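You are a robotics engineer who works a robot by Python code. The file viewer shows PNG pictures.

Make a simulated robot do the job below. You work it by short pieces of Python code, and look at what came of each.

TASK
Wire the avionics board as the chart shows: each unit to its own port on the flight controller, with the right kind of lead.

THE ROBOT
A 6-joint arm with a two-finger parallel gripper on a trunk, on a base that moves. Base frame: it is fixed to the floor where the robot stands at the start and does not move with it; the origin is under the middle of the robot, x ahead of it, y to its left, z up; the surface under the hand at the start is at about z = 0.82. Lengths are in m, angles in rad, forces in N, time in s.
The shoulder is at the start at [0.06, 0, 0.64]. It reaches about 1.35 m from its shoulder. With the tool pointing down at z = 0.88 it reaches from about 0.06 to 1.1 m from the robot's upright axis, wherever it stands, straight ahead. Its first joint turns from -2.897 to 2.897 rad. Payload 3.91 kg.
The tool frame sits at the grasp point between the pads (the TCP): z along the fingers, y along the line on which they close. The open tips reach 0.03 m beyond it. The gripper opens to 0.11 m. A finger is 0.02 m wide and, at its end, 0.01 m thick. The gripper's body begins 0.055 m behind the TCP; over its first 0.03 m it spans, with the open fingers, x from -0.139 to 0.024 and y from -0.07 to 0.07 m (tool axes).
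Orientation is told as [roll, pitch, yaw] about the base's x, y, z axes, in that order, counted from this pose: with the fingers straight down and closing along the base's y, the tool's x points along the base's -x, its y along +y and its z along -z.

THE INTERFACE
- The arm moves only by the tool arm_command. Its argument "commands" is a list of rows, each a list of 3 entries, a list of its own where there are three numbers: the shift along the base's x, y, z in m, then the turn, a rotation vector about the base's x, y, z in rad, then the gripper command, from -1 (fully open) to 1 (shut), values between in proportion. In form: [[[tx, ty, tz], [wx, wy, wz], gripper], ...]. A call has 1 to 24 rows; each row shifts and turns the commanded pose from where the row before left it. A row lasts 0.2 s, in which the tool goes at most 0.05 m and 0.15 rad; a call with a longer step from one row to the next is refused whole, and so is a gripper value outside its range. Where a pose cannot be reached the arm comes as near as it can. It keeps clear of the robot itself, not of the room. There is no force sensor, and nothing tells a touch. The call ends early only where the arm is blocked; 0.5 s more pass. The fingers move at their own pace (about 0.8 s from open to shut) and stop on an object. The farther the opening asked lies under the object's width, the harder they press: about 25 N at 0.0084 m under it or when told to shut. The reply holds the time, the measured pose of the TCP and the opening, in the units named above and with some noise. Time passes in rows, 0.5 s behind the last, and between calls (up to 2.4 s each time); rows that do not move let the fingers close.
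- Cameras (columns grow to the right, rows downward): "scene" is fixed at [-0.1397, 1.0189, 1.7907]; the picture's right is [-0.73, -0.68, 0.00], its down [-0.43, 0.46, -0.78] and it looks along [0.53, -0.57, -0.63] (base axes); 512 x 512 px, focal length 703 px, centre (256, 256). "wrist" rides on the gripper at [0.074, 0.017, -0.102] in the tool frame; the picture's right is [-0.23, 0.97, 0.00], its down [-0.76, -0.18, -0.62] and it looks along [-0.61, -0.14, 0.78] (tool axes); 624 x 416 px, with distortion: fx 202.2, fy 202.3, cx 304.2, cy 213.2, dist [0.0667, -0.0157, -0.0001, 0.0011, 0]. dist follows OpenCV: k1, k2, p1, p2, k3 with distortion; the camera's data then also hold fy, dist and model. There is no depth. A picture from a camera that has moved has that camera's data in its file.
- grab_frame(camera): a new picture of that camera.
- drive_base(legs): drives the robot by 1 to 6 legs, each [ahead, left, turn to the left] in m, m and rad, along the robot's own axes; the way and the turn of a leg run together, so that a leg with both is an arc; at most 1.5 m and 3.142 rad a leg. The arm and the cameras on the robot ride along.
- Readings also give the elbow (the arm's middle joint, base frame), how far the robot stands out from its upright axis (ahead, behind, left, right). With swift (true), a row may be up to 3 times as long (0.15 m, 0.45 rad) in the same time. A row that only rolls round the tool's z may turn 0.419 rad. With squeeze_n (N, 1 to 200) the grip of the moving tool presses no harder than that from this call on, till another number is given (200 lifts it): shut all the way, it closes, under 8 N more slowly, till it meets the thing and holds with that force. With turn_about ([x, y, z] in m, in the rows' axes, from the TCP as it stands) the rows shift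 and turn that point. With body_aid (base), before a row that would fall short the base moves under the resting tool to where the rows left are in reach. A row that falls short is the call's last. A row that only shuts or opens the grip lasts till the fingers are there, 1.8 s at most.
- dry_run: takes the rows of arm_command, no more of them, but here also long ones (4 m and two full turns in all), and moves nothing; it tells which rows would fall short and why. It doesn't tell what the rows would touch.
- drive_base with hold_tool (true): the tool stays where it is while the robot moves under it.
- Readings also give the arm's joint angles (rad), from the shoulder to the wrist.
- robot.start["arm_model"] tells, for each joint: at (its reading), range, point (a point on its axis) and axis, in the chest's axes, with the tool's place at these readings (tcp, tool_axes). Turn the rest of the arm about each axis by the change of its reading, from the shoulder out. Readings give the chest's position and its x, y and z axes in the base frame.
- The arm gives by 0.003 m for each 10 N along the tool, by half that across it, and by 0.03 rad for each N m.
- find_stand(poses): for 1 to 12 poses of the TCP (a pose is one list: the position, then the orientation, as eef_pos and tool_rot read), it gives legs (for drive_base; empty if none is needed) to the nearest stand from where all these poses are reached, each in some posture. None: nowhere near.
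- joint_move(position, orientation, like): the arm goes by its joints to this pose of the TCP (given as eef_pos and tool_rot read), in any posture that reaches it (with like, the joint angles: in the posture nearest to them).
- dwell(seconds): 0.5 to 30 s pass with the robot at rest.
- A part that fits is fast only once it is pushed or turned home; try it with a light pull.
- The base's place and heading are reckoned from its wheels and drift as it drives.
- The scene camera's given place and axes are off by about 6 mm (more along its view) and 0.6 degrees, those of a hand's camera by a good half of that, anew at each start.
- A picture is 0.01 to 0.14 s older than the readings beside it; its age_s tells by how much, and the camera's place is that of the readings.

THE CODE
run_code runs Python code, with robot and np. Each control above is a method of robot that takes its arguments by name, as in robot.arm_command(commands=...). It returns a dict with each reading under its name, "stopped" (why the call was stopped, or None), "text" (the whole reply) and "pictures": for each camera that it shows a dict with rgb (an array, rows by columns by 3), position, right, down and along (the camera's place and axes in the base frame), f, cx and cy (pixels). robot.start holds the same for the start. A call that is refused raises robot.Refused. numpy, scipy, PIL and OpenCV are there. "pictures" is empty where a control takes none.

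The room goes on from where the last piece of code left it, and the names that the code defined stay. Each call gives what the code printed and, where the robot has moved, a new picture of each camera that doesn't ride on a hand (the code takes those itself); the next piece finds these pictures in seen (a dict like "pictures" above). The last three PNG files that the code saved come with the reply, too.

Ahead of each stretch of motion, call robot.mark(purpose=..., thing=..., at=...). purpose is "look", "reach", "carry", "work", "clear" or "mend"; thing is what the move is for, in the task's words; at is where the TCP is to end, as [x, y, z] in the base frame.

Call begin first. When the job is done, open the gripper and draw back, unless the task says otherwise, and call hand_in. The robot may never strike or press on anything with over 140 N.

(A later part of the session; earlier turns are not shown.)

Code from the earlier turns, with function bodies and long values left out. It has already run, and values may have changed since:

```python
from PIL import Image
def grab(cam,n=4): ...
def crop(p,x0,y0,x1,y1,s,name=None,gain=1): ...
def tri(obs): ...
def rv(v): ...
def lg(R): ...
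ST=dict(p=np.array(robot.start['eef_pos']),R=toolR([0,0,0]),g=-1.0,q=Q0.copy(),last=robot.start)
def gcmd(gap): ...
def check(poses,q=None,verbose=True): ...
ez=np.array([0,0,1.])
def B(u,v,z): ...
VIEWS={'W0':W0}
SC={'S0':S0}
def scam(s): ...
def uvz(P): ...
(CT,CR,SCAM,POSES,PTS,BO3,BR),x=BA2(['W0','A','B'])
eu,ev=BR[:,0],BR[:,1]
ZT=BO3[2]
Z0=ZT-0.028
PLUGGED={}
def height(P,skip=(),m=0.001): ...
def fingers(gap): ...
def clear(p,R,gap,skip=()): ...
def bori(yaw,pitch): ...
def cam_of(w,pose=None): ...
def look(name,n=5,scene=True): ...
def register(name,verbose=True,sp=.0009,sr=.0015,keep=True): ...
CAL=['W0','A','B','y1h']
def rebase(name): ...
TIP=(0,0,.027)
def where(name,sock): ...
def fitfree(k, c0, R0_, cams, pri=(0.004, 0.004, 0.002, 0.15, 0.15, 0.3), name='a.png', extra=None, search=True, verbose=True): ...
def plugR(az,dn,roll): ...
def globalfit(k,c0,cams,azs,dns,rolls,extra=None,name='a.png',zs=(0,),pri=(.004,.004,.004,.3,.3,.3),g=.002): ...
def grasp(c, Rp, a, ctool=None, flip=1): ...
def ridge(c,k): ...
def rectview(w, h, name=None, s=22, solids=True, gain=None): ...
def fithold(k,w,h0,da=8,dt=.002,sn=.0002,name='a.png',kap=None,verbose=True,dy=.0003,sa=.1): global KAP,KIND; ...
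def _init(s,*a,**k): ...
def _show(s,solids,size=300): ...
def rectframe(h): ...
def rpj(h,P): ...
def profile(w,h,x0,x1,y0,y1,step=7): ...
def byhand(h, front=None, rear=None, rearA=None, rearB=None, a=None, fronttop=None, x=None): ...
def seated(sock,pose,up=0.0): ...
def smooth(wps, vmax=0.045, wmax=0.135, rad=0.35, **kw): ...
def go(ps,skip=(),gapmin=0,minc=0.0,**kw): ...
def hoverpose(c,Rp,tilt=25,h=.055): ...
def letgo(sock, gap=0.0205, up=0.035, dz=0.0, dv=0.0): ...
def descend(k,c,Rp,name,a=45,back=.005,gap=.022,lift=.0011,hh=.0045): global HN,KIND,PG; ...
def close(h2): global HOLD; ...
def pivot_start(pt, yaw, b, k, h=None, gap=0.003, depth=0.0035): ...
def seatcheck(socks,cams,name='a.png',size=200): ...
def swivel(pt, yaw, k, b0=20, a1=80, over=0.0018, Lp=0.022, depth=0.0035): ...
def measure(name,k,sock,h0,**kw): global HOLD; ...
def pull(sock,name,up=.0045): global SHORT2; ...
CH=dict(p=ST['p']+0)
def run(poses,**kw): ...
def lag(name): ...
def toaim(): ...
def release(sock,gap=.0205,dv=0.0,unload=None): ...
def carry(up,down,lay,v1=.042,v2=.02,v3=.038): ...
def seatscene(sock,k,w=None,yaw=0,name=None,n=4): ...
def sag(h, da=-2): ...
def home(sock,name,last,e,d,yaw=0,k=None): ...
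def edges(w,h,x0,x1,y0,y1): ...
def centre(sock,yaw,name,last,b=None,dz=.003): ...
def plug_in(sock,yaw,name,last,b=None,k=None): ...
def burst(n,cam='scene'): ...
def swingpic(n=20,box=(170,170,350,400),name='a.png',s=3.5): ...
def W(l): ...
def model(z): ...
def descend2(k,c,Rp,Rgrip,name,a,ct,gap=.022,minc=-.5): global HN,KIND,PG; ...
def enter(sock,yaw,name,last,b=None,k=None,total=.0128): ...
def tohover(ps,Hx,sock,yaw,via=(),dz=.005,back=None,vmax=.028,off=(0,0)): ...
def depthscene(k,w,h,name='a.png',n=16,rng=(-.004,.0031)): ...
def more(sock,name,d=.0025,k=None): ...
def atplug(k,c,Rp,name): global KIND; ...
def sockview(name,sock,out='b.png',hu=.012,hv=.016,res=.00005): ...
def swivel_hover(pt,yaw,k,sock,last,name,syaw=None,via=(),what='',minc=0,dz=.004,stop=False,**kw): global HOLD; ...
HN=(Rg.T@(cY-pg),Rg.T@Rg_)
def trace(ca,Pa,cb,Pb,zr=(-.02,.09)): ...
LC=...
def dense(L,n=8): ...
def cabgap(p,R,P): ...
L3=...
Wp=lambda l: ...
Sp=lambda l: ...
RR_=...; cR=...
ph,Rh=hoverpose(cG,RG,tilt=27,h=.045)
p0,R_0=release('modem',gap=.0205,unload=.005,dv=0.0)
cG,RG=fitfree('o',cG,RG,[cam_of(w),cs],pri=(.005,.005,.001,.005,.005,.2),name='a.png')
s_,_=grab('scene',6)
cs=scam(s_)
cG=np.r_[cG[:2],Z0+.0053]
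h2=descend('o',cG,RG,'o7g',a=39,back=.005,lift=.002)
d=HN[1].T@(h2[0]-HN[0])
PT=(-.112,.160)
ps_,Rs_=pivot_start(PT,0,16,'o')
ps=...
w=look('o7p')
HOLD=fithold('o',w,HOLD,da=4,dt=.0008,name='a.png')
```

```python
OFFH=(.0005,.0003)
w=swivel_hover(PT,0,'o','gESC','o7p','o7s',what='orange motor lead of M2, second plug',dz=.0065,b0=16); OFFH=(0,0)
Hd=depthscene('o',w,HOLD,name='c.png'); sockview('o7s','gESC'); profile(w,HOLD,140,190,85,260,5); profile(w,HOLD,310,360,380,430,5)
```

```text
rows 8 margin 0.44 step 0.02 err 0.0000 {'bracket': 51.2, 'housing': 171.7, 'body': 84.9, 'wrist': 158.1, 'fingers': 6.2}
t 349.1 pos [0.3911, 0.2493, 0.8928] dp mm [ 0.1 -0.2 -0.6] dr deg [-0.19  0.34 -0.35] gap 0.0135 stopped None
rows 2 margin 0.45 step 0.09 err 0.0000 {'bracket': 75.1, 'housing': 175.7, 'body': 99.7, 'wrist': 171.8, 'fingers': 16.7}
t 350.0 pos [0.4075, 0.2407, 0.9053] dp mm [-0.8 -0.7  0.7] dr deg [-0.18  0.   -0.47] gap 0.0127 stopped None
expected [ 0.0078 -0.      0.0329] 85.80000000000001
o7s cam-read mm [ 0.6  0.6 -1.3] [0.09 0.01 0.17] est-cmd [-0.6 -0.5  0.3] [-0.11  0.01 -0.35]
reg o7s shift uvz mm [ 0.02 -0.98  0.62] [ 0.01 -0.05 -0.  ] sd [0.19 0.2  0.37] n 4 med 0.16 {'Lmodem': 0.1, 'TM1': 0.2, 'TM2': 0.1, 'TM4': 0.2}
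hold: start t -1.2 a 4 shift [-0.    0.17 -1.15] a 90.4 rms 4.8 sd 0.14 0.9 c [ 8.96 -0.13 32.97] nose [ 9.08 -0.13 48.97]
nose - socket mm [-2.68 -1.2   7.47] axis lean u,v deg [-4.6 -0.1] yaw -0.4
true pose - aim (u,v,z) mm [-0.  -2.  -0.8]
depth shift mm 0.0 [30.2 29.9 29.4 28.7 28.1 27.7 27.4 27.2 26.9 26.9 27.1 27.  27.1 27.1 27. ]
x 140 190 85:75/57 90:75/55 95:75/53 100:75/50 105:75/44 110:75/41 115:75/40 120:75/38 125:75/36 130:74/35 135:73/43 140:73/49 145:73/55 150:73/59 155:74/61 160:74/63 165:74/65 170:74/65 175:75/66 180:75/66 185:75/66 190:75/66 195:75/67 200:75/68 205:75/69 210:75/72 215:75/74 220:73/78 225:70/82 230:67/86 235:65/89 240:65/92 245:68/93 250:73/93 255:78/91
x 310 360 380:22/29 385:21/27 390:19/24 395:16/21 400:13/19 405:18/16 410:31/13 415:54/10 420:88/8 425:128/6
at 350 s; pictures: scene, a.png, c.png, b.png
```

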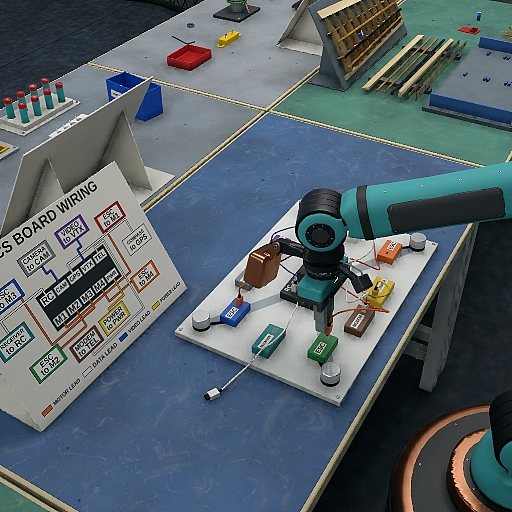

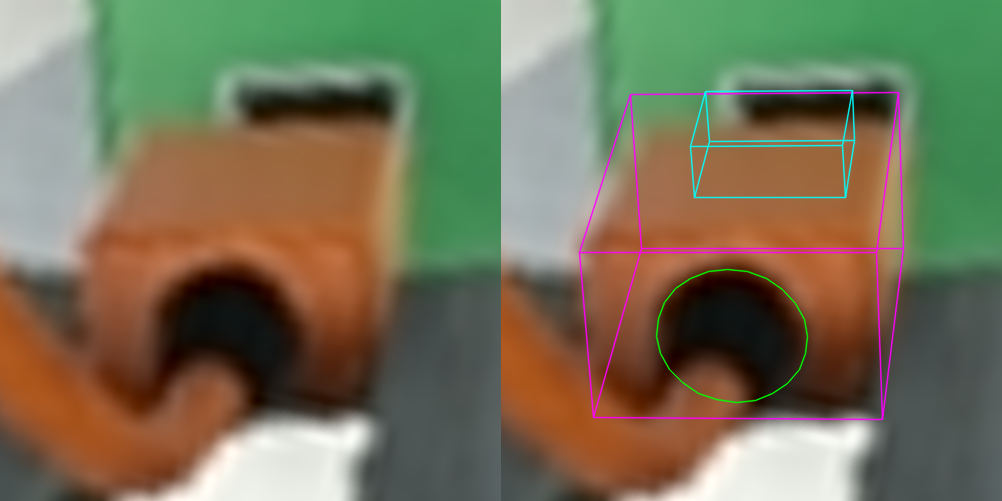

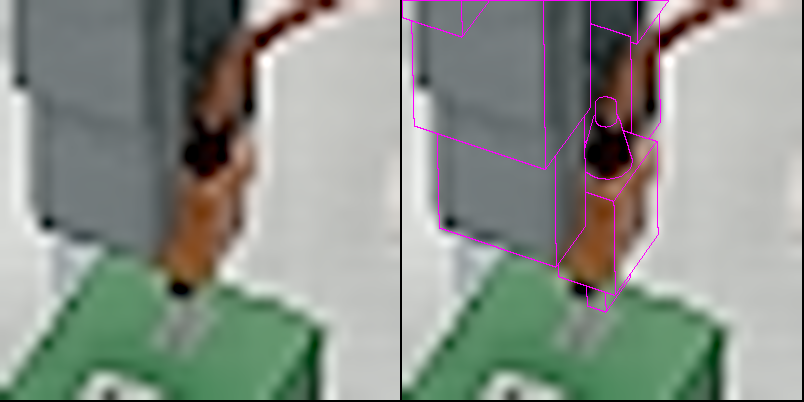

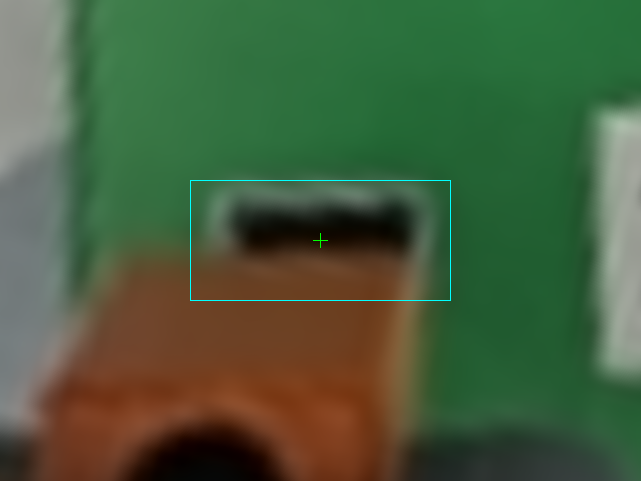

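```python
Hb=byhand(HOLD,front=127,rear=331); Hd=depthscene('o',w,Hb,name='c.png',rng=(-.005,.0021)); rectview(w,Hb,'a.png');
H0=HOLD; HOLD=Hd; where('o7s','gESC'); HOLD=H0
```

```text
by hand: a 82.9 c [ 8.03 -0.15 32.98] nose [ 6.07 -0.15 48.85] res [-0.  -0.   0.  -0.2]
depth shift mm -0.5 [28.  27.  25.7 24.5 22.9 21.3 19.7 18.3 17.8 17.3 18.  18.8 19.9 21.3 22.5]
nose - socket mm [ 0.14 -1.18  7.82] axis lean u,v deg [ 2.9 -0.1] yaw -0.4
at 350 s; pictures: c.png, a.png
```

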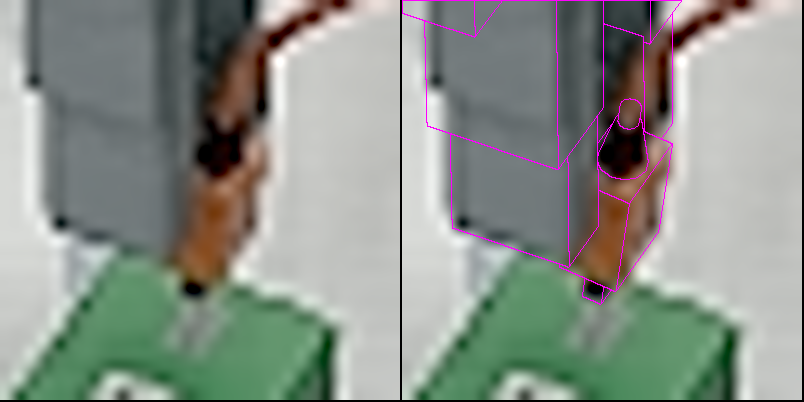

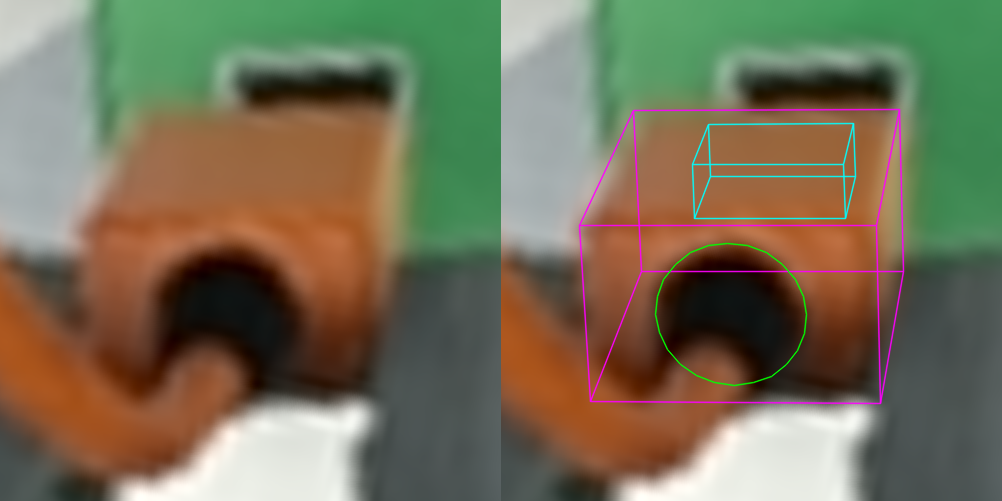

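```python
r=Hb[0]-CT; r/=np.linalg.norm(r); HOLD=(Hb[0]-r*.0008,Hb[1]); CAL.append('o7s')
ok=plug_in('gESC',0,'o7i','o7s'); print(ok); sockview('o7ic','gESC')
if ok: rectview(VIEWS['o7iu'],HOLD,'a.png')
```

```text
t 350.8 pos [0.4107, 0.2418, 0.8993] dp mm [ 0.8  0.3 -0.5] dr deg [0.1  0.06 0.13] gap 0.0127 stopped None
o7ic cam-read mm [-0.6  1.  -0.6] [ 0.03 -0.15 -0.02] est-cmd [ 0.6  0.7 -0.7] [ 0.12 -0.05  0.12]
nose - socket mm [0.35 0.25 3.25] axis lean u,v deg [0.1 0.1] yaw 0.0
true pose - aim (u,v,z) mm [ 0.3 -1.8 -0.6]
t 351.9 pos [0.4107, 0.2418, 0.8927] dp mm [0.8 0.3 2.4] dr deg [0.38 0.12 0.1 ] gap 0.0127 stopped None
o7it cam-read mm [-0.1  1.   1. ] [-0.05  0.01 -0.03] est-cmd [0.8 0.6 2.7] [0.35 0.13 0.08]
reg o7it shift uvz mm [-0.65 -0.85  1.24] [-0.02 -0.04 -0.07] sd [0.17 0.19 0.34] n 3 med 0.07 {'Lmodem': 0.1, 'TM1': 0.1, 'TM2': 0.0}
nose - socket mm [ 0.1  -0.14 -2.52] axis lean u,v deg [-0.   0.3] yaw 0.0
true pose - aim (u,v,z) mm [ 0.6 -2.2  3.4]
plug shift in the fingers px [0.12 0.24 0.94]
t 352.6 pos [0.4086, 0.2414, 0.8881] dp mm [-1.3 -0.1  4.1] dr deg [0.27 0.1  0.11] gap 0.0127 stopped None
o7iu cam-read mm [1.1 0.2 1.7] [-0.13  0.05 -0.06] est-cmd [-0.9 -0.   4.7] [0.18 0.14 0.07]
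reg o7iu shift uvz mm [ 1.07 -0.43  1.17] [-0.01 -0.05 -0.05] sd [0.16 0.19 0.33] n 3 med 0.06 {'Lmodem': 0.1, 'TM1': 0.1, 'TM2': 0.0}
nose - socket mm [ 0.04 -0.16 -6.95] axis lean u,v deg [-0.   0.2] yaw 0.0
true pose - aim (u,v,z) mm [ 0.5 -2.1  5.3]
pressing mm 5.8 plug shift px [0.12 0.31 0.89]
gESC scene: above seat 0.0 mm [17. 15. 14. 15. 17. 18. 18. 19.]
True
at 353 s; pictures: scene, b.png, a.png
```

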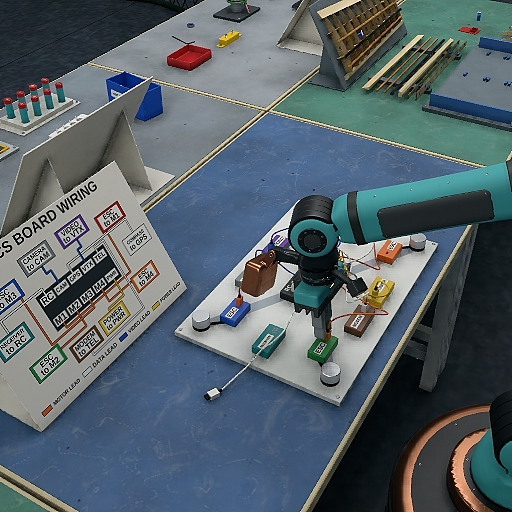

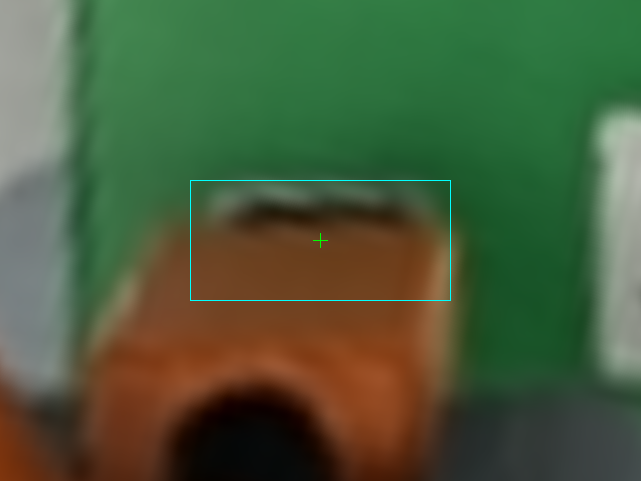

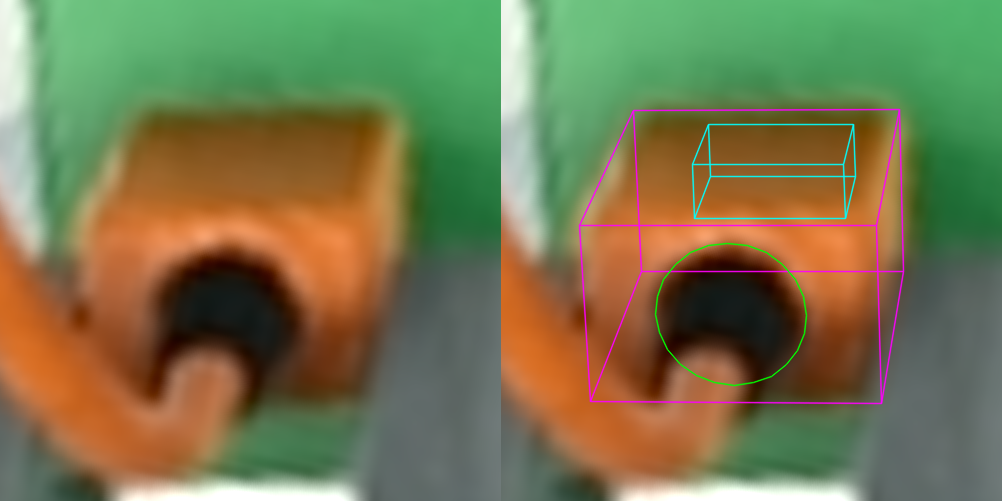

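```python
PLUGGED['gESC']='o'
cR,RR_=fitfree('w',np.r_[cR[:2],Z0+.0046],RR_,[scam(SC['o7iu'])],pri=(.005,.005,.0002,.005,.005,.1),name=None); ph,Rh=hoverpose(cR,RR_,tilt=30,h=.045)
p0,R_0=release('gESC',gap=.0205,unload=.005,dv=0.0)
robot.mark(purpose='reach',thing='white data lead of RC, second plug for the receiver',at=(cR+ez*.025).tolist())
ps=smooth([(p0+ez*.05+eu*.012+ev*.004,bori(2,2),None),(B(-.025,.265,.955),bori(38,-16),gcmd(.023)),(ph,Rh,gcmd(.023))],about=TIP,wmax=.145)
go(ps,skip=('gESC',))
w=look('w6h'); register('w6h'); lag('w6h')
cR,RR_=fitfree('w',cR,RR_,[cam_of(w),scam(SC['o7iu'])],pri=(.005,.005,.001,.005,.005,.2),name='a.png')
s_,_=grab('scene',6); cs=scam(s_); seatcheck(['gESC'],[cs],name='b.png')
```

```text
free w uv [ 28.  348.1] above board -7.4 table 4.6 az 63.7 nose down 0.3 roll -0.5 rms 8.6 sd [0.18 0.25 0.19] [0.3 0.3 0.9]
t 353.7 pos [0.4106, 0.2411, 0.9022] dp mm [ 1.4 -2.1 -0.4] dr deg [0.12 0.24 0.13] gap 0.0207 stopped None
rows 11 margin 0.49 step 0.20 err 0.0000 {'bracket': 111.5, 'housing': 104.3, 'body': 103.3, 'wrist': 145.2, 'fingers': 28.9}
t 356.3 pos [0.4709, 0.4491, 0.8951] dp mm [-1.4 -0.9 -1.5] dr deg [-0.34 -0.02  0.07] gap 0.0221 stopped None
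w6h cam-read mm [2.1 0.  0.2] [ 0.09  0.02 -0.12] est-cmd [-0.7 -0.9 -1.4] [-0.27 -0.01 -0.01]
no features
true pose - aim (u,v,z) mm [-0.9 -0.8 -1.4]
free w uv [ 26.6 349.4] above board -6.0 table 6.0 az 62.8 nose down 0.3 roll -0.5 rms 6.1 sd [0.08 0.09 0.1 ] [0.3 0.2 0.3]
gESC above seat mm -0.23 rms 9.6;
at 356 s; pictures: scene, a.png, b.png
```

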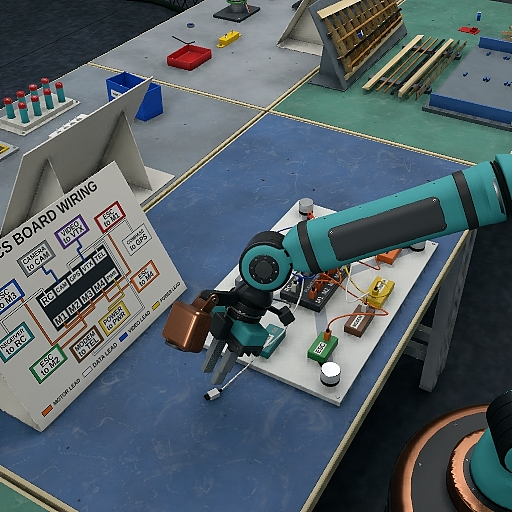

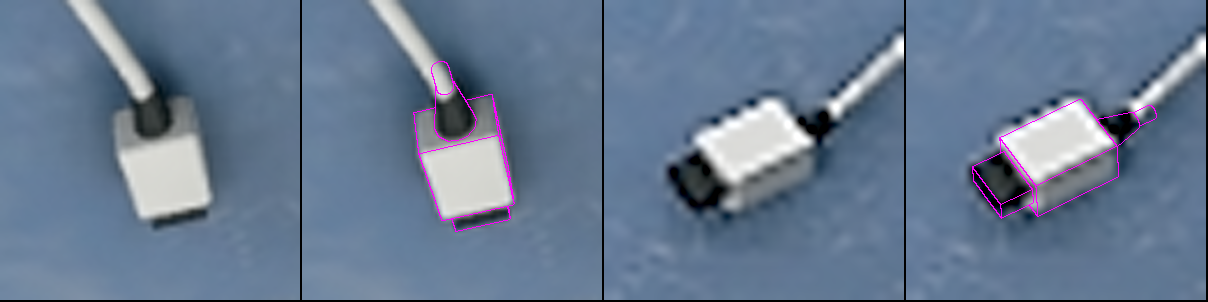

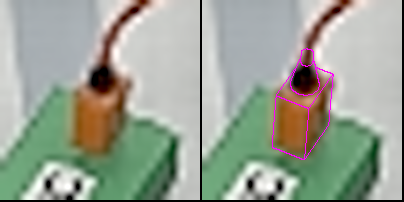

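```python
cR=np.r_[cR[:2],Z0+.0057]; RR_=plugR(62.8,0,0)
rebase('w6h'); ST['p']=ST['p']*.7+CH['p']*.3; h2=descend('w',cR,RR_,'w6g',a=44,back=.005,lift=.002); lag('w6g'); Image.open('a.png').resize((668,334)).save('b.png')
d=HN[1].T@(h2[0]-HN[0]); assert np.abs(d).max()<.0028
close(h2); w=look('w6c',n=3,scene=False); print(w['gap']); HOLD=fithold('w',w,HOLD,da=0,dt=.0012,name='a.png',sn=.0001); toaim()
```

```text
rows 4 margin 0.36 step 0.18 err 0.0000 {'bracket': 136.7, 'housing': 27.4, 'body': 42.3, 'wrist': 61.6, 'fingers': 3.2}
t 357.6 pos [0.4698, 0.4443, 0.8498] dp mm [ 1.3  0.9 -1.4] dr deg [ 0.11 -0.03  0.32] gap 0.0221 stopped None
w6g cam-read mm [ 0.4 -0.7  0.3] [ 0.07 -0.01 -0.13] est-cmd [ 1.4  0.7 -1.3] [ 0.17 -0.04  0.23]
plug off its planned place (along, across, up) mm [-1.03  0.27  1.25]
true pose - aim (u,v,z) mm [ 1.  -0.2 -2.3]
t 358.6 pos [0.4698, 0.4444, 0.8503] dp mm [ 1.6  1.  -0.9] dr deg [ 0.1  -0.07  0.11] gap 0.0129 stopped None
w6c cam-read mm [ 0.  -0.4  1.1] [0.14 0.09 0.1 ] est-cmd [ 1.6  0.8 -0.5] [ 0.2  -0.01  0.17]
0.0129
hold: start t -0.4 a 0 shift [-0.   -0.27 -0.56] a 44.4 rms 4.4 sd 0.1 0.5 c [ 4.43 -0.57 30.46] nose [-7.   -0.57 41.66]
at 359 s; pictures: scene, b.png, a.png
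```

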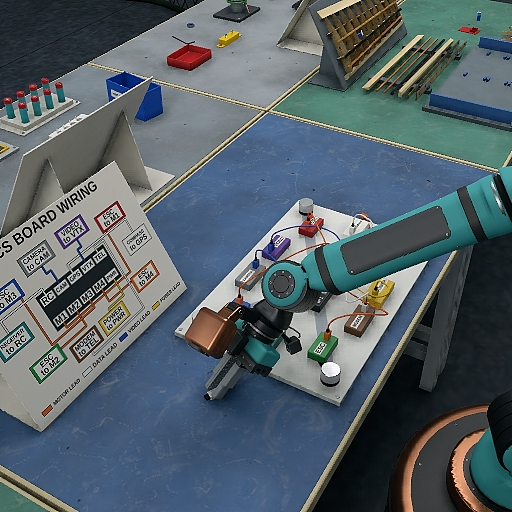

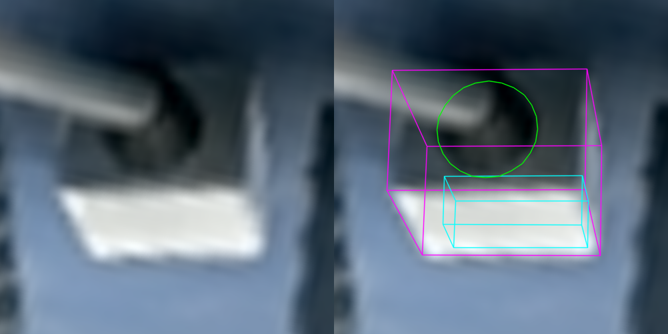

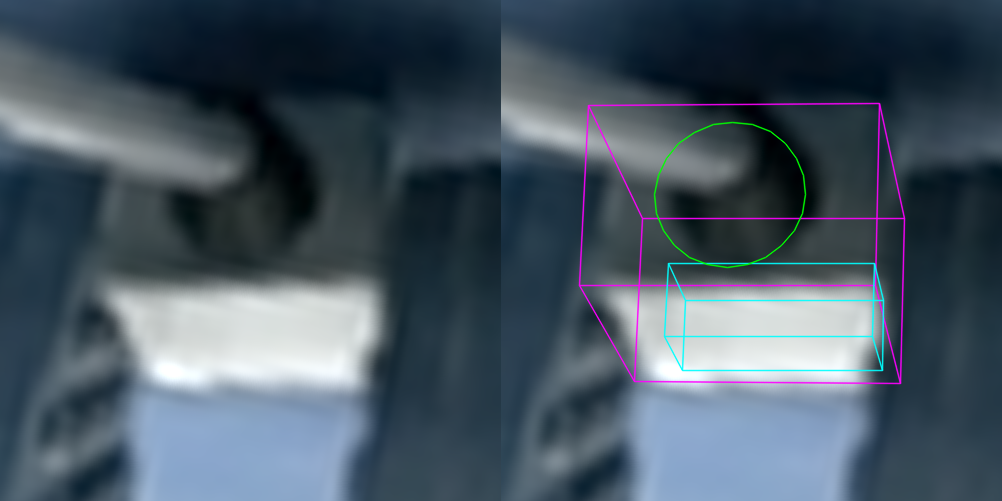

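```python
PT=(-.017,.197); ps_,Rs_=pivot_start(PT,0,16,'w')
ps=carry([(.022,.337,.875,58,-33),(-.012,.262,.915,30,-8),(ps_+ez*.04+ev*.012-eu*.001,bori(4,12)),(ps_+ez*.016,Rs_)],[],[],v1=.036)
robot.mark(purpose='carry',thing='white data lead of RC, second plug to the receiver',at=(ps_+ez*.016).tolist())
go(ps,gapmin=.014); w=look('w6p'); M=register('w6p'); lag('w6p')
HOLD=fithold('w',w,HOLD,da=4,dt=.0008,name='a.png'); crop(w,50,0,624,330,2,'b.png'); crop(SC['w6p'],200,240,380,400,5,'c.png');
```

```text
rows 13 margin 0.40 step 0.30 err 0.0000 {'bracket': 56.4, 'housing': 36.0, 'body': 49.3, 'wrist': 72.7, 'fingers': 9.0}
t 361.8 pos [0.464, 0.303, 0.901] dp mm [ 0.6 -1.  -2.8] dr deg [-0.   -0.25  0.34] gap 0.0129 stopped None
w6p cam-read mm [0.7 1.5 0.6] [-0.02  0.03 -0.01] est-cmd [ 0.9 -0.5 -2.6] [-0.01 -0.23  0.33]
reg w6p shift uvz mm [-0.18 -0.46  0.91] [ 0.08 -0.23  0.02] sd [0.17 0.11 0.31] n 6 med 0.13 {}
true pose - aim (u,v,z) mm [ 0.5 -1.1 -1.7]
hold: start t -0.4 a 0 shift [ 0.08  0.43 -0.24] a 44.4 rms 4.7 sd 0.18 1.0 c [ 4.54  0.13 30.68] nose [-6.89  0.13 41.88]
at 362 s; pictures: scene, a.png, b.png, c.png
```

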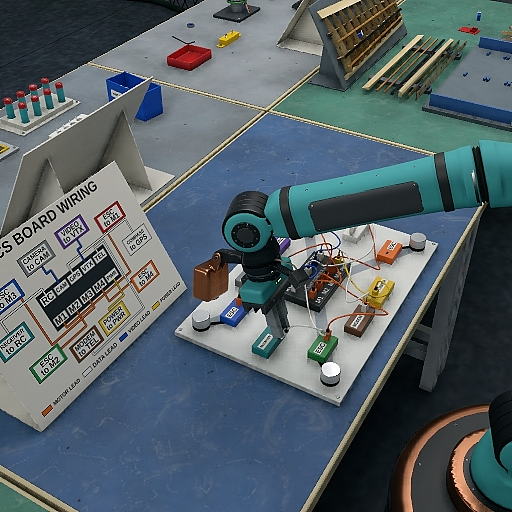

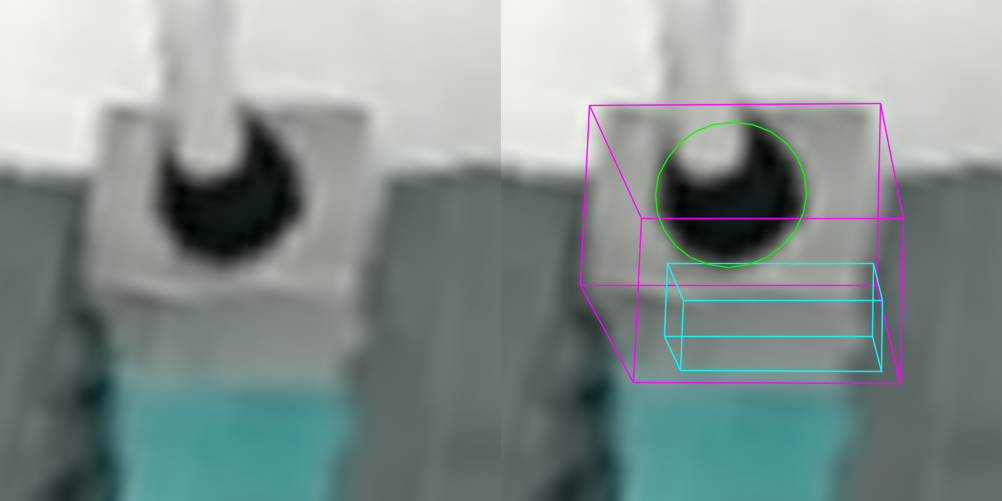

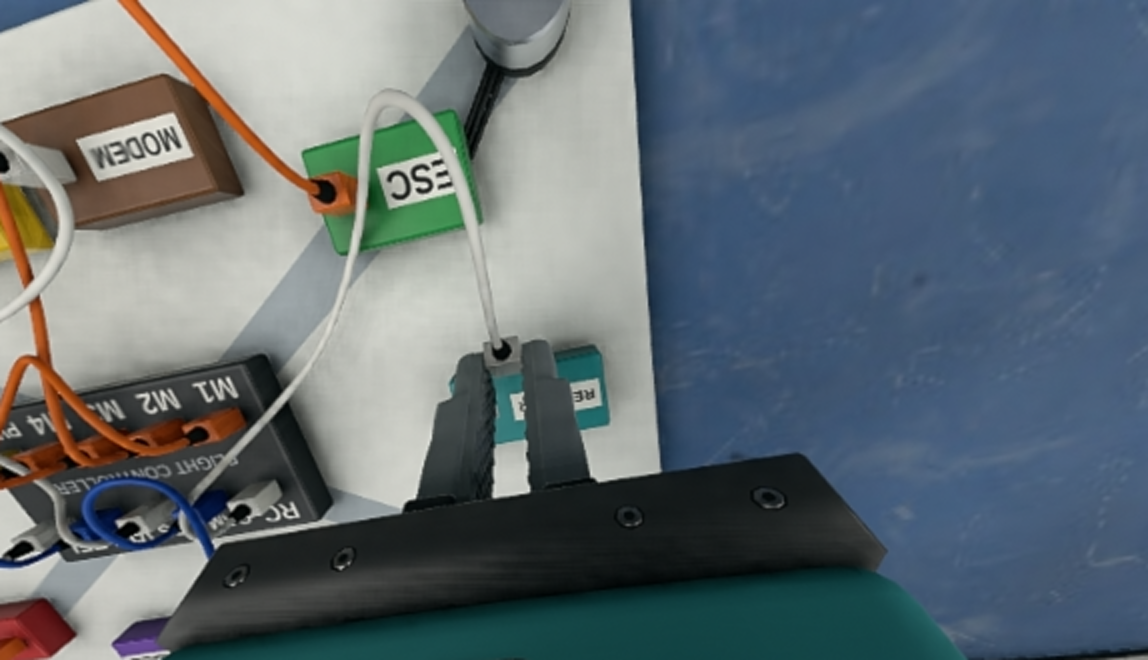

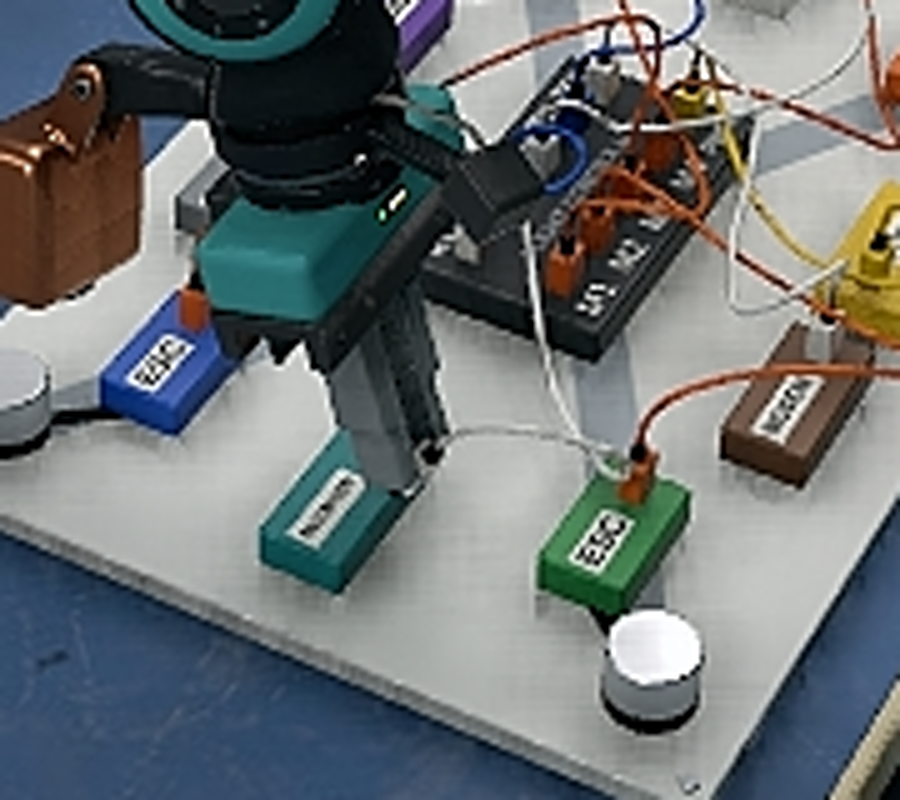

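```python
OFFH=(.0005,.0005); CAL.append('w6p')
w=swivel_hover(PT,0,'w','receiver','w6p','w6s',what='white data lead of RC, second plug',dz=.006,b0=16); OFFH=(0,0)
sockview('w6s','receiver'); profile(w,HOLD,140,180,85,260,5); profile(w,HOLD,310,360,380,430,5)
```

```text
rows 7 margin 0.52 step 0.02 err 0.0000 {'bracket': 40.6, 'housing': 171.2, 'body': 86.3, 'wrist': 158.6, 'fingers': 6.7}
t 363.5 pos [0.4742, 0.3065, 0.8931] dp mm [-2.1  0.4  0.2] dr deg [-0.01  0.85 -0.11] gap 0.0139 stopped None
rows 3 margin 0.59 step 0.05 err 0.0000 {'bracket': 65.2, 'housing': 168.9, 'body': 99.7, 'wrist': 171.3, 'fingers': 16.1}
t 364.8 pos [0.4948, 0.2925, 0.9024] dp mm [-0.8  1.  -1.2] dr deg [-0.11  0.49 -0.02] gap 0.0132 stopped None
expected [0.0089 0.0001 0.0325] 85.80000000000001
w6s cam-read mm [1.1 0.4 1.2] [-0.1  -0.12 -0.11] est-cmd [-0.4  1.2 -0.8] [-0.18  0.4  -0.1 ]
reg w6s shift uvz mm [-0.08 -0.22  0.73] [-0.03  0.    0.01] sd [0.13 0.12 0.22] n 4 med 0.09 {'Lreceiver': 0.0, 'TM1': 0.3, 'TM2': 0.1, 'TM3': 0.1}
hold: start t -0.8 a 2 shift [ 0.04  0.08 -0.63] a 88.3 rms 5.1 sd 0.08 0.2 c [ 9.51 -0.22 32.62] nose [ 9.04 -0.22 48.61]
nose - socket mm [-1.51  1.05  6.01] axis lean u,v deg [-2.9 -0.1] yaw -0.1
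true pose - aim (u,v,z) mm [ 0.3 -0.1 -1.7]
x 140 180 85:84/9 90:77/8 95:72/7 100:71/6 105:75/6 110:84/6 115:97/6 120:111/6 125:121/6 130:123/6 135:124/6 140:124/6 145:124/6 150:124/6 155:125/6 160:125/6 165:126/6 170:126/6 175:126/6 180:126/6 185:127/6 190:127/6 195:127/6 200:127/6 205:127/6 210:127/6 215:128/6 220:129/5 225:130/5 230:132/5 235:133/5 240:135/5 245:136/5 250:138/5 255:140/4
x 310 360 380:40/8 385:36/8 390:31/8 395:29/8 400:31/7 405:40/7 410:63/6 415:101/5 420:141/5 425:174/4
at 365 s; pictures: scene, a.png, b.png
```

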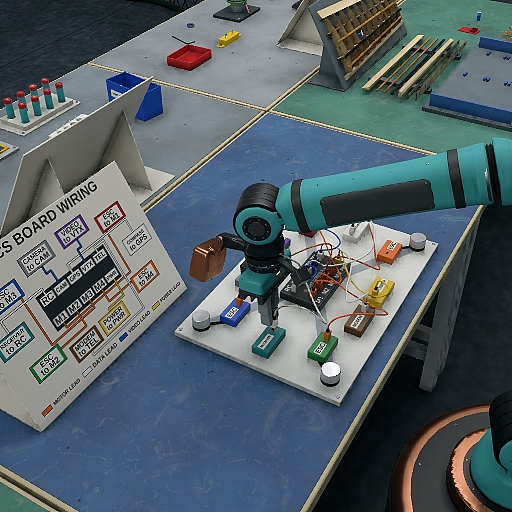

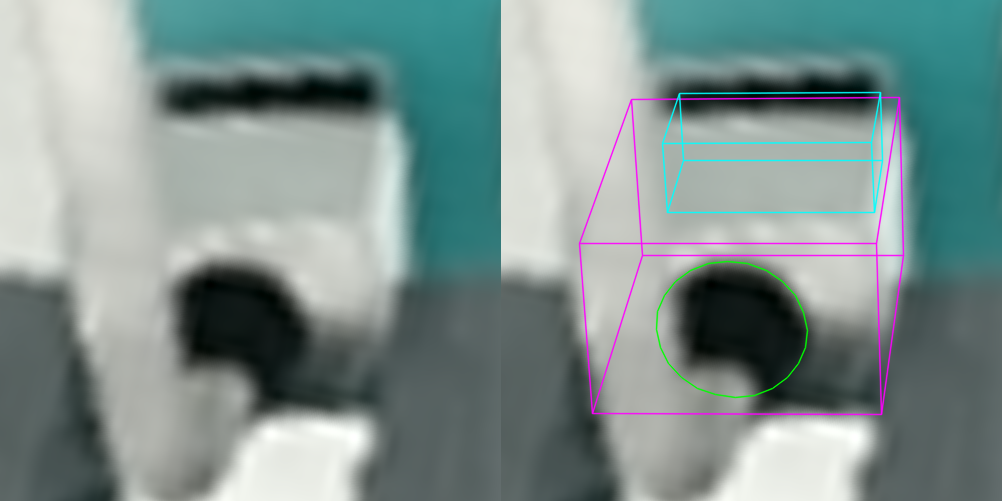

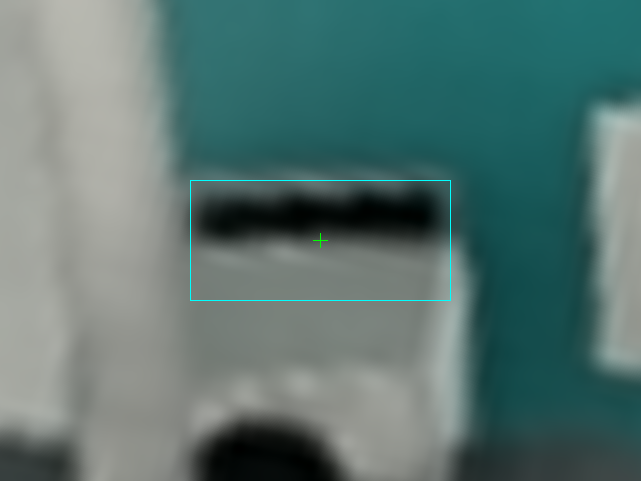

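```python
Hb=byhand(HOLD,front=114,rear=326); Hb=(Hb[0]+[0,.00012,0],Hb[1]); Hd=depthscene('w',w,Hb,name='c.png',rng=(-.005,.0021)); rectview(w,Hb,'a.png');
H0=HOLD; HOLD=Hd; where('w6s','receiver'); HOLD=H0
```

```text
by hand: a 84.6 c [ 9.13 -0.23 32.61] nose [ 7.63 -0.23 48.54] res [-0.  -0.   0.  -0.1]
depth shift mm 1.0 [34.2 34.1 33.7 33.5 33.  31.9 30.6 28.9 27.1 25.4 23.9 22.9 22.5 23.1 24.3]
nose - socket mm [0.28 1.04 5.05] axis lean u,v deg [ 0.7 -0.1] yaw -0.1
at 365 s; pictures: c.png, a.png
```

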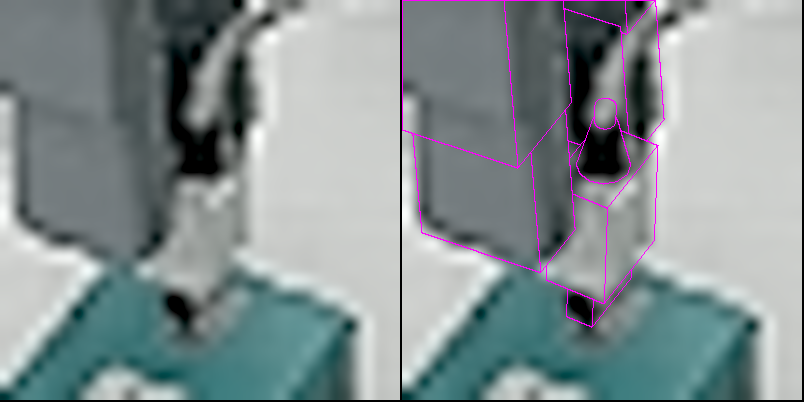

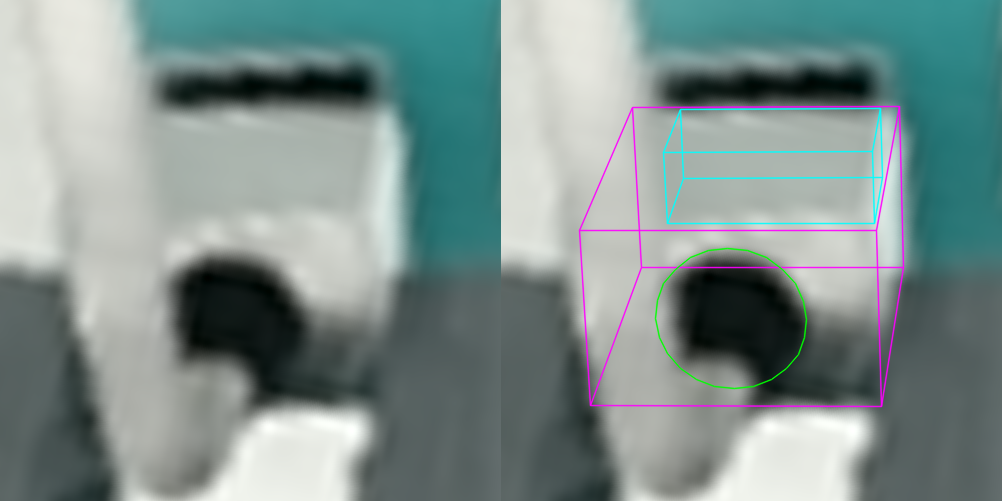

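```python
r=Hb[0]-CT; r/=np.linalg.norm(r); HOLD=(Hb[0]+r*.0005,Hb[1]); CAL.append('w6s')
ok=enter('receiver',0,'w6i','w6s',total=.0135); print(ok)
if ok: rectview(VIEWS['w6iu'],HOLD,'a.png')
```

```text
t 365.9 pos [0.4964, 0.292, 0.8946] dp mm [0.6 0.7 3.2] dr deg [ 0.43  0.45 -0.3 ] gap 0.0132 stopped None
w6it cam-read mm [-0.3  0.5 -0.2] [-0.07 -0.1   0.05] est-cmd [0.5 0.9 3.1] [ 0.38  0.39 -0.26]
reg w6it shift uvz mm [ 0.34 -1.52  1.  ] [-0.01  0.    0.01] sd [0.27 0.37 0.55] n 3 med 0.11 {'TM1': 0.1, 'TM2': 0.2, 'TM4': 0.0}
nose - socket mm [ 0.61 -0.38 -2.31] axis lean u,v deg [-0.3  0.4] yaw -0.3
true pose - aim (u,v,z) mm [ 1.3 -0.9  2.4]
plug shift in the fingers px [0.87 0.57 0.91]
t 366.6 pos [0.4959, 0.2908, 0.8905] dp mm [ 0.1 -0.5  6.1] dr deg [ 0.53  0.24 -0.25] gap 0.0132 stopped None
w6iu cam-read mm [ 0.5 -0.5 -0.5] [-0.02 -0.05 -0.08] est-cmd [ 0.2 -0.7  5.9] [ 0.52  0.2  -0.3 ]
reg w6iu shift uvz mm [ 0.69 -0.34  0.63] [-0.02  0.01 -0.  ] sd [0.24 0.33 0.46] n 4 med 0.07 {'TM1': 0.1, 'TM2': 0.1, 'TM3': 0.1, 'TF1': 0.1}
nose - socket mm [ 0.58 -0.58 -6.93] axis lean u,v deg [-0.1  0.5] yaw -0.3
true pose - aim (u,v,z) mm [ 1.1 -1.1  4.8]
pressing mm 6.6 plug shift px [1.08 0.33 0.85]
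receiver scene: above seat 0.0 mm [26. 22. 21. 22. 25. 26. 27. 27.]
True
at 367 s; pictures: scene, a.png
```

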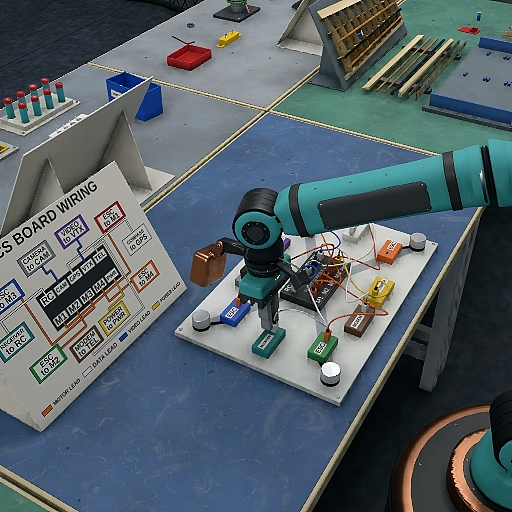

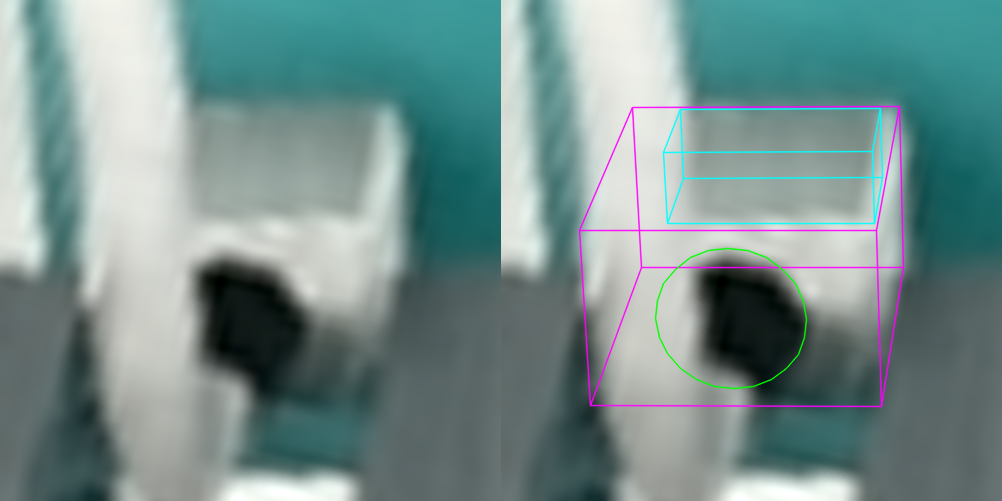

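```python
PLUGGED['receiver']='w'
cA=cam_of(VIEWS['o6p']); cB=cam_of(VIEWS['w4p']); cC=cam_of(VIEWS['o3s']); csA=scam(SC['o6p'])
X,e=tri([(cA,np.array([163,238])/2),(cB,np.array([100+309/2,442/2])),(cC,np.array([339,248])/2)]); print(uvz(X)-[0,0,Z0],e)
cM,RM=globalfit('o',X,[cA,cB,cC],np.arange(-75,-20,10),np.arange(0,45,10),[0,20,40,60,90,-20,-40,-60],name='a.png',zs=(-.001,0,.001))
s_,_=grab('scene',8); cs=scam(s_); Image.fromarray(np.hstack([crop(cs,345,200,395,240,10),crop(SC['o6p'],345,200,395,240,10),crop(SC['o7h'],345,200,395,240,10)])).save('b.png')
```

```text
[ 0.0111 -0.2738  0.0102] [array([0.5, 0.7]), array([-0.2, -0. ]), array([ 0. , -0.6])]
free o uv [  10.5 -274.7] above board -2.4 table 9.6 az -51.4 nose down 12.1 roll 24.8 rms 5.4 sd [0.05 0.08 0.08] [0.3 0.3 0.4]
at 367 s; pictures: a.png, b.png
```

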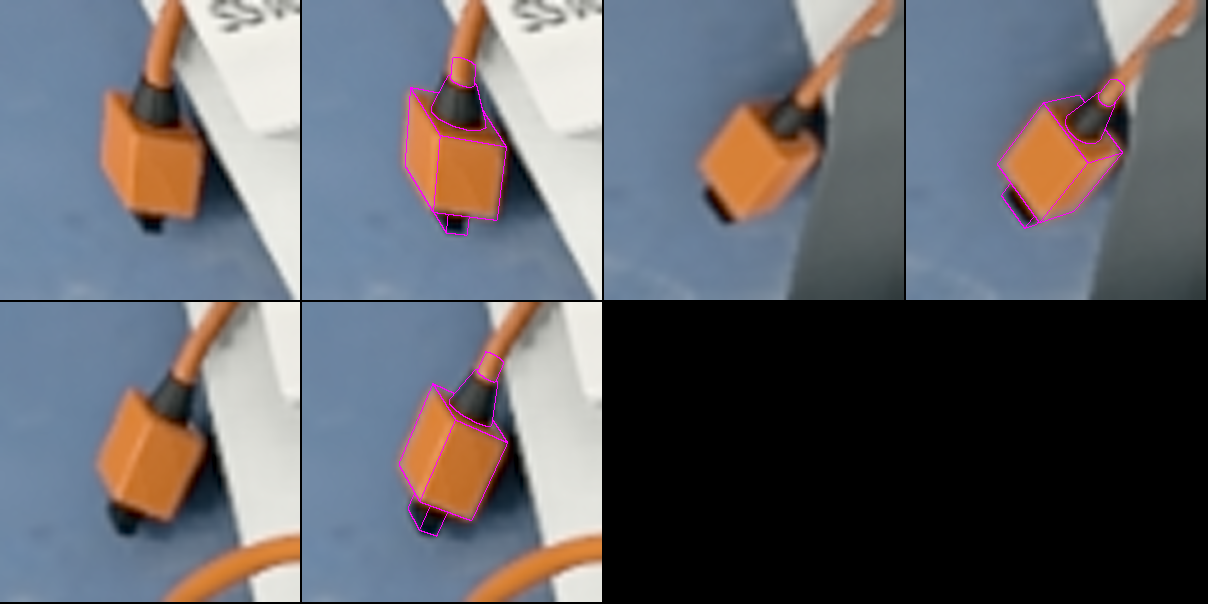

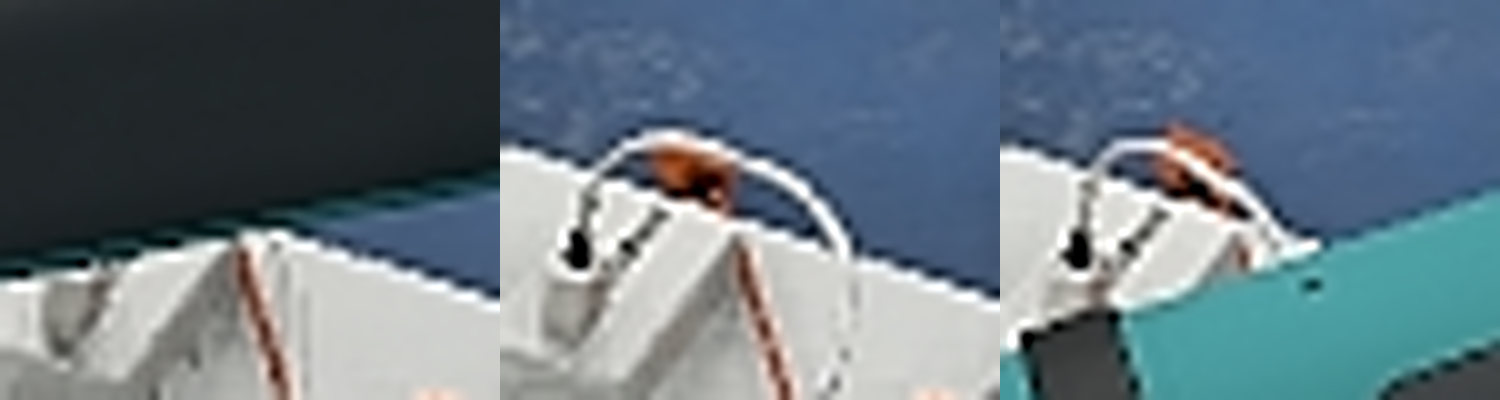

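```python
def fclear(p,R,gap):
    P=p+fingers(gap)@R.T; Q=fingers(gap); h=P[:,2]-height(P); return [round(float(h[s].min()*1e3),1) for s in (Q[:,1]>0,Q[:,1]<0)]
for az in (-51.4,-58):
 for roll in (15,20,25):
  for a,ct in ((42,(.0035,0,.0315)),(48,(.004,0,.0315))):
    pg,Rg,hn=grasp(cM,plugR(az,12.1,roll),a,ct); print(az,roll,a,fclear(pg,Rg,.021),{k:v for k,v in clear(pg,Rg,.021).items() if k!='fingers'},min(cabgap(pg,Rg,dense(LC)).values()),round(check([(pg,Rg,0)],verbose=False)[1],2))
```

```text
-51.4 15 42 [0.2, 2.9] {'bracket': 121.3, 'housing': 49.1, 'body': 50.2, 'wrist': 101.6} 24 0.32
-51.4 15 48 [-0.1, 2.6] {'bracket': 126.5, 'housing': 35.1, 'body': 41.8, 'wrist': 74.8} 16 0.28
-51.4 20 42 [1.7, 1.4] {'bracket': 116.2, 'housing': 48.8, 'body': 46.0, 'wrist': 95.2} 28 0.31
-51.4 20 48 [1.4, 1.0] {'bracket': 121.3, 'housing': 35.2, 'body': 36.7, 'wrist': 73.0} 22 0.26
-51.4 25 42 [3.1, -0.1] {'bracket': 110.2, 'housing': 48.1, 'body': 40.8, 'wrist': 88.8} 32 0.29
-51.4 25 48 [3.4, -0.4] {'bracket': 115.2, 'housing': 35.0, 'body': 31.3, 'wrist': 77.6} 29 0.25
-58 15 42 [0.6, 2.9] {'bracket': 121.3, 'housing': 67.1, 'body': 45.5, 'wrist': 101.6} 8 0.32
-58 15 48 [0.7, 2.6] {'bracket': 126.5, 'housing': 53.1, 'body': 36.8, 'wrist': 72.2} 8 0.29
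-58 20 42 [2.7, 1.4] {'bracket': 116.2, 'housing': 61.5, 'body': 39.3, 'wrist': 97.5} 13 0.3
-58 20 48 [2.4, 1.0] {'bracket': 121.3, 'housing': 51.1, 'body': 30.0, 'wrist': 68.9} 13 0.27
-58 25 42 [4.4, -0.1] {'bracket': 110.2, 'housing': 56.4, 'body': 31.6, 'wrist': 88.8} 17 0.28
-58 25 48 [6.3, -0.4] {'bracket': 115.2, 'housing': 46.0, 'body': 23.0, 'wrist': 70.7} 17 0.25
at 367 s; pictures: none, as the robot has not moved
```

```python
CTM=np.array([.0037,0,.032]); pg,Rg,hn=grasp(cM,plugR(-54,12.1,20),44,CTM); print(fclear(pg,Rg,.021))
Rh=rv(lg(Rg@bori(-54,0).T)*.8)@bori(-54,0); ph=cM+ez*.036-Rh@CTM
p0,R_0=release('receiver',gap=.0205,unload=.0058,dv=0.0)
robot.mark(purpose='reach',thing='orange motor lead of M4, second plug for the orange ESC',at=pg.tolist())
ps=smooth([(p0+ez*.125-ev*.005,bori(-2,2),None),(B(.005,-.12,1.05),bori(-35,-10),gcmd(.022)),(ph+ez*.045-eu*.002+ev*.006,Rh,gcmd(.022)),(ph,Rh,gcmd(.022))],about=TIP,wmax=.145)
CAB=np.r_[dense(LC),dense(L3[[0,1,2,3,5]])]; print([min(cabgap(p,R,CAB).values()) for p,R,g in ps]); print([(uvz(p+R@TIP)*1e3-[0,0,ZT*1e3]).round(0).tolist() for p,R,g in ps])
go(ps,skip=('receiver',))
w=look('o8h'); register('o8h'); lag('o8h')
cM2,RM2=fitfree('o',cM,RM,[cam_of(w)],pri=(.002,.002,.0008,.1,.1,.1),name='a.png')
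s_,_=grab('scene',6); cs=scam(s_); seatcheck(['receiver'],[cs],name=None); crop(w,100,0,624,300,2,'b.png');
```

```text
[2.5, 1.7]
t 367.7 pos [0.4961, 0.2919, 0.9036] dp mm [ 0.6  0.6 -1.3] dr deg [-0.03 -0.11 -0.3 ] gap 0.0207 stopped None
[28, 63, 102, 120, 122, 123, 126, 134, 145, 151, 129, 107, 80, 45, 25]
[[9.0, 177.0, 51.0], [10.0, 176.0, 95.0], [10.0, 166.0, 138.0], [10.0, 127.0, 156.0], [10.0, 82.0, 159.0], [10.0, 37.0, 162.0], [10.0, -8.0, 166.0], [9.0, -52.0, 169.0], [9.0, -97.0, 167.0], [9.0, -140.0, 155.0], [9.0, -179.0, 132.0], [8.0, -215.0, 106.0], [8.0, -251.0, 80.0], [9.0, -274.0, 44.0], [10.0, -277.0, 21.0]]
rows 15 margin 0.40 step 0.15 err 0.0000 {'bracket': 90.6, 'housing': 103.1, 'body': 88.8, 'wrist': 145.6, 'fingers': 32.0}
t 371.6 pos [0.58, -0.1529, 0.8943] dp mm [ 0.7 -3.3 -0.6] dr deg [ 0.01 -0.24  0.15] gap 0.0207 stopped None
o8h cam-read mm [ 0.3  0.6 -0.3] [ 0.02  0.01 -0.21] est-cmd [ 0.8 -3.1 -0.7] [ 0.03 -0.23  0.  ]
reg o8h shift uvz mm [ 0.01  0.89 -0.27] [0. 0. 0.] sd [0.5  0.19 0.78] n 1 med 0.01 {'Lcompass': 0.0}
true pose - aim (u,v,z) mm [ 0.2 -2.3 -1. ]
free o uv [  10.8 -276.3] above board -3.3 table 8.7 az -51.2 nose down 10.7 roll 26.8 rms 4.7 sd [0.18 0.24 0.27] [1.1 0.7 0.5]
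receiver above seat mm -0.44 rms 8.3;
at 372 s; pictures: scene, a.png, b.png
```

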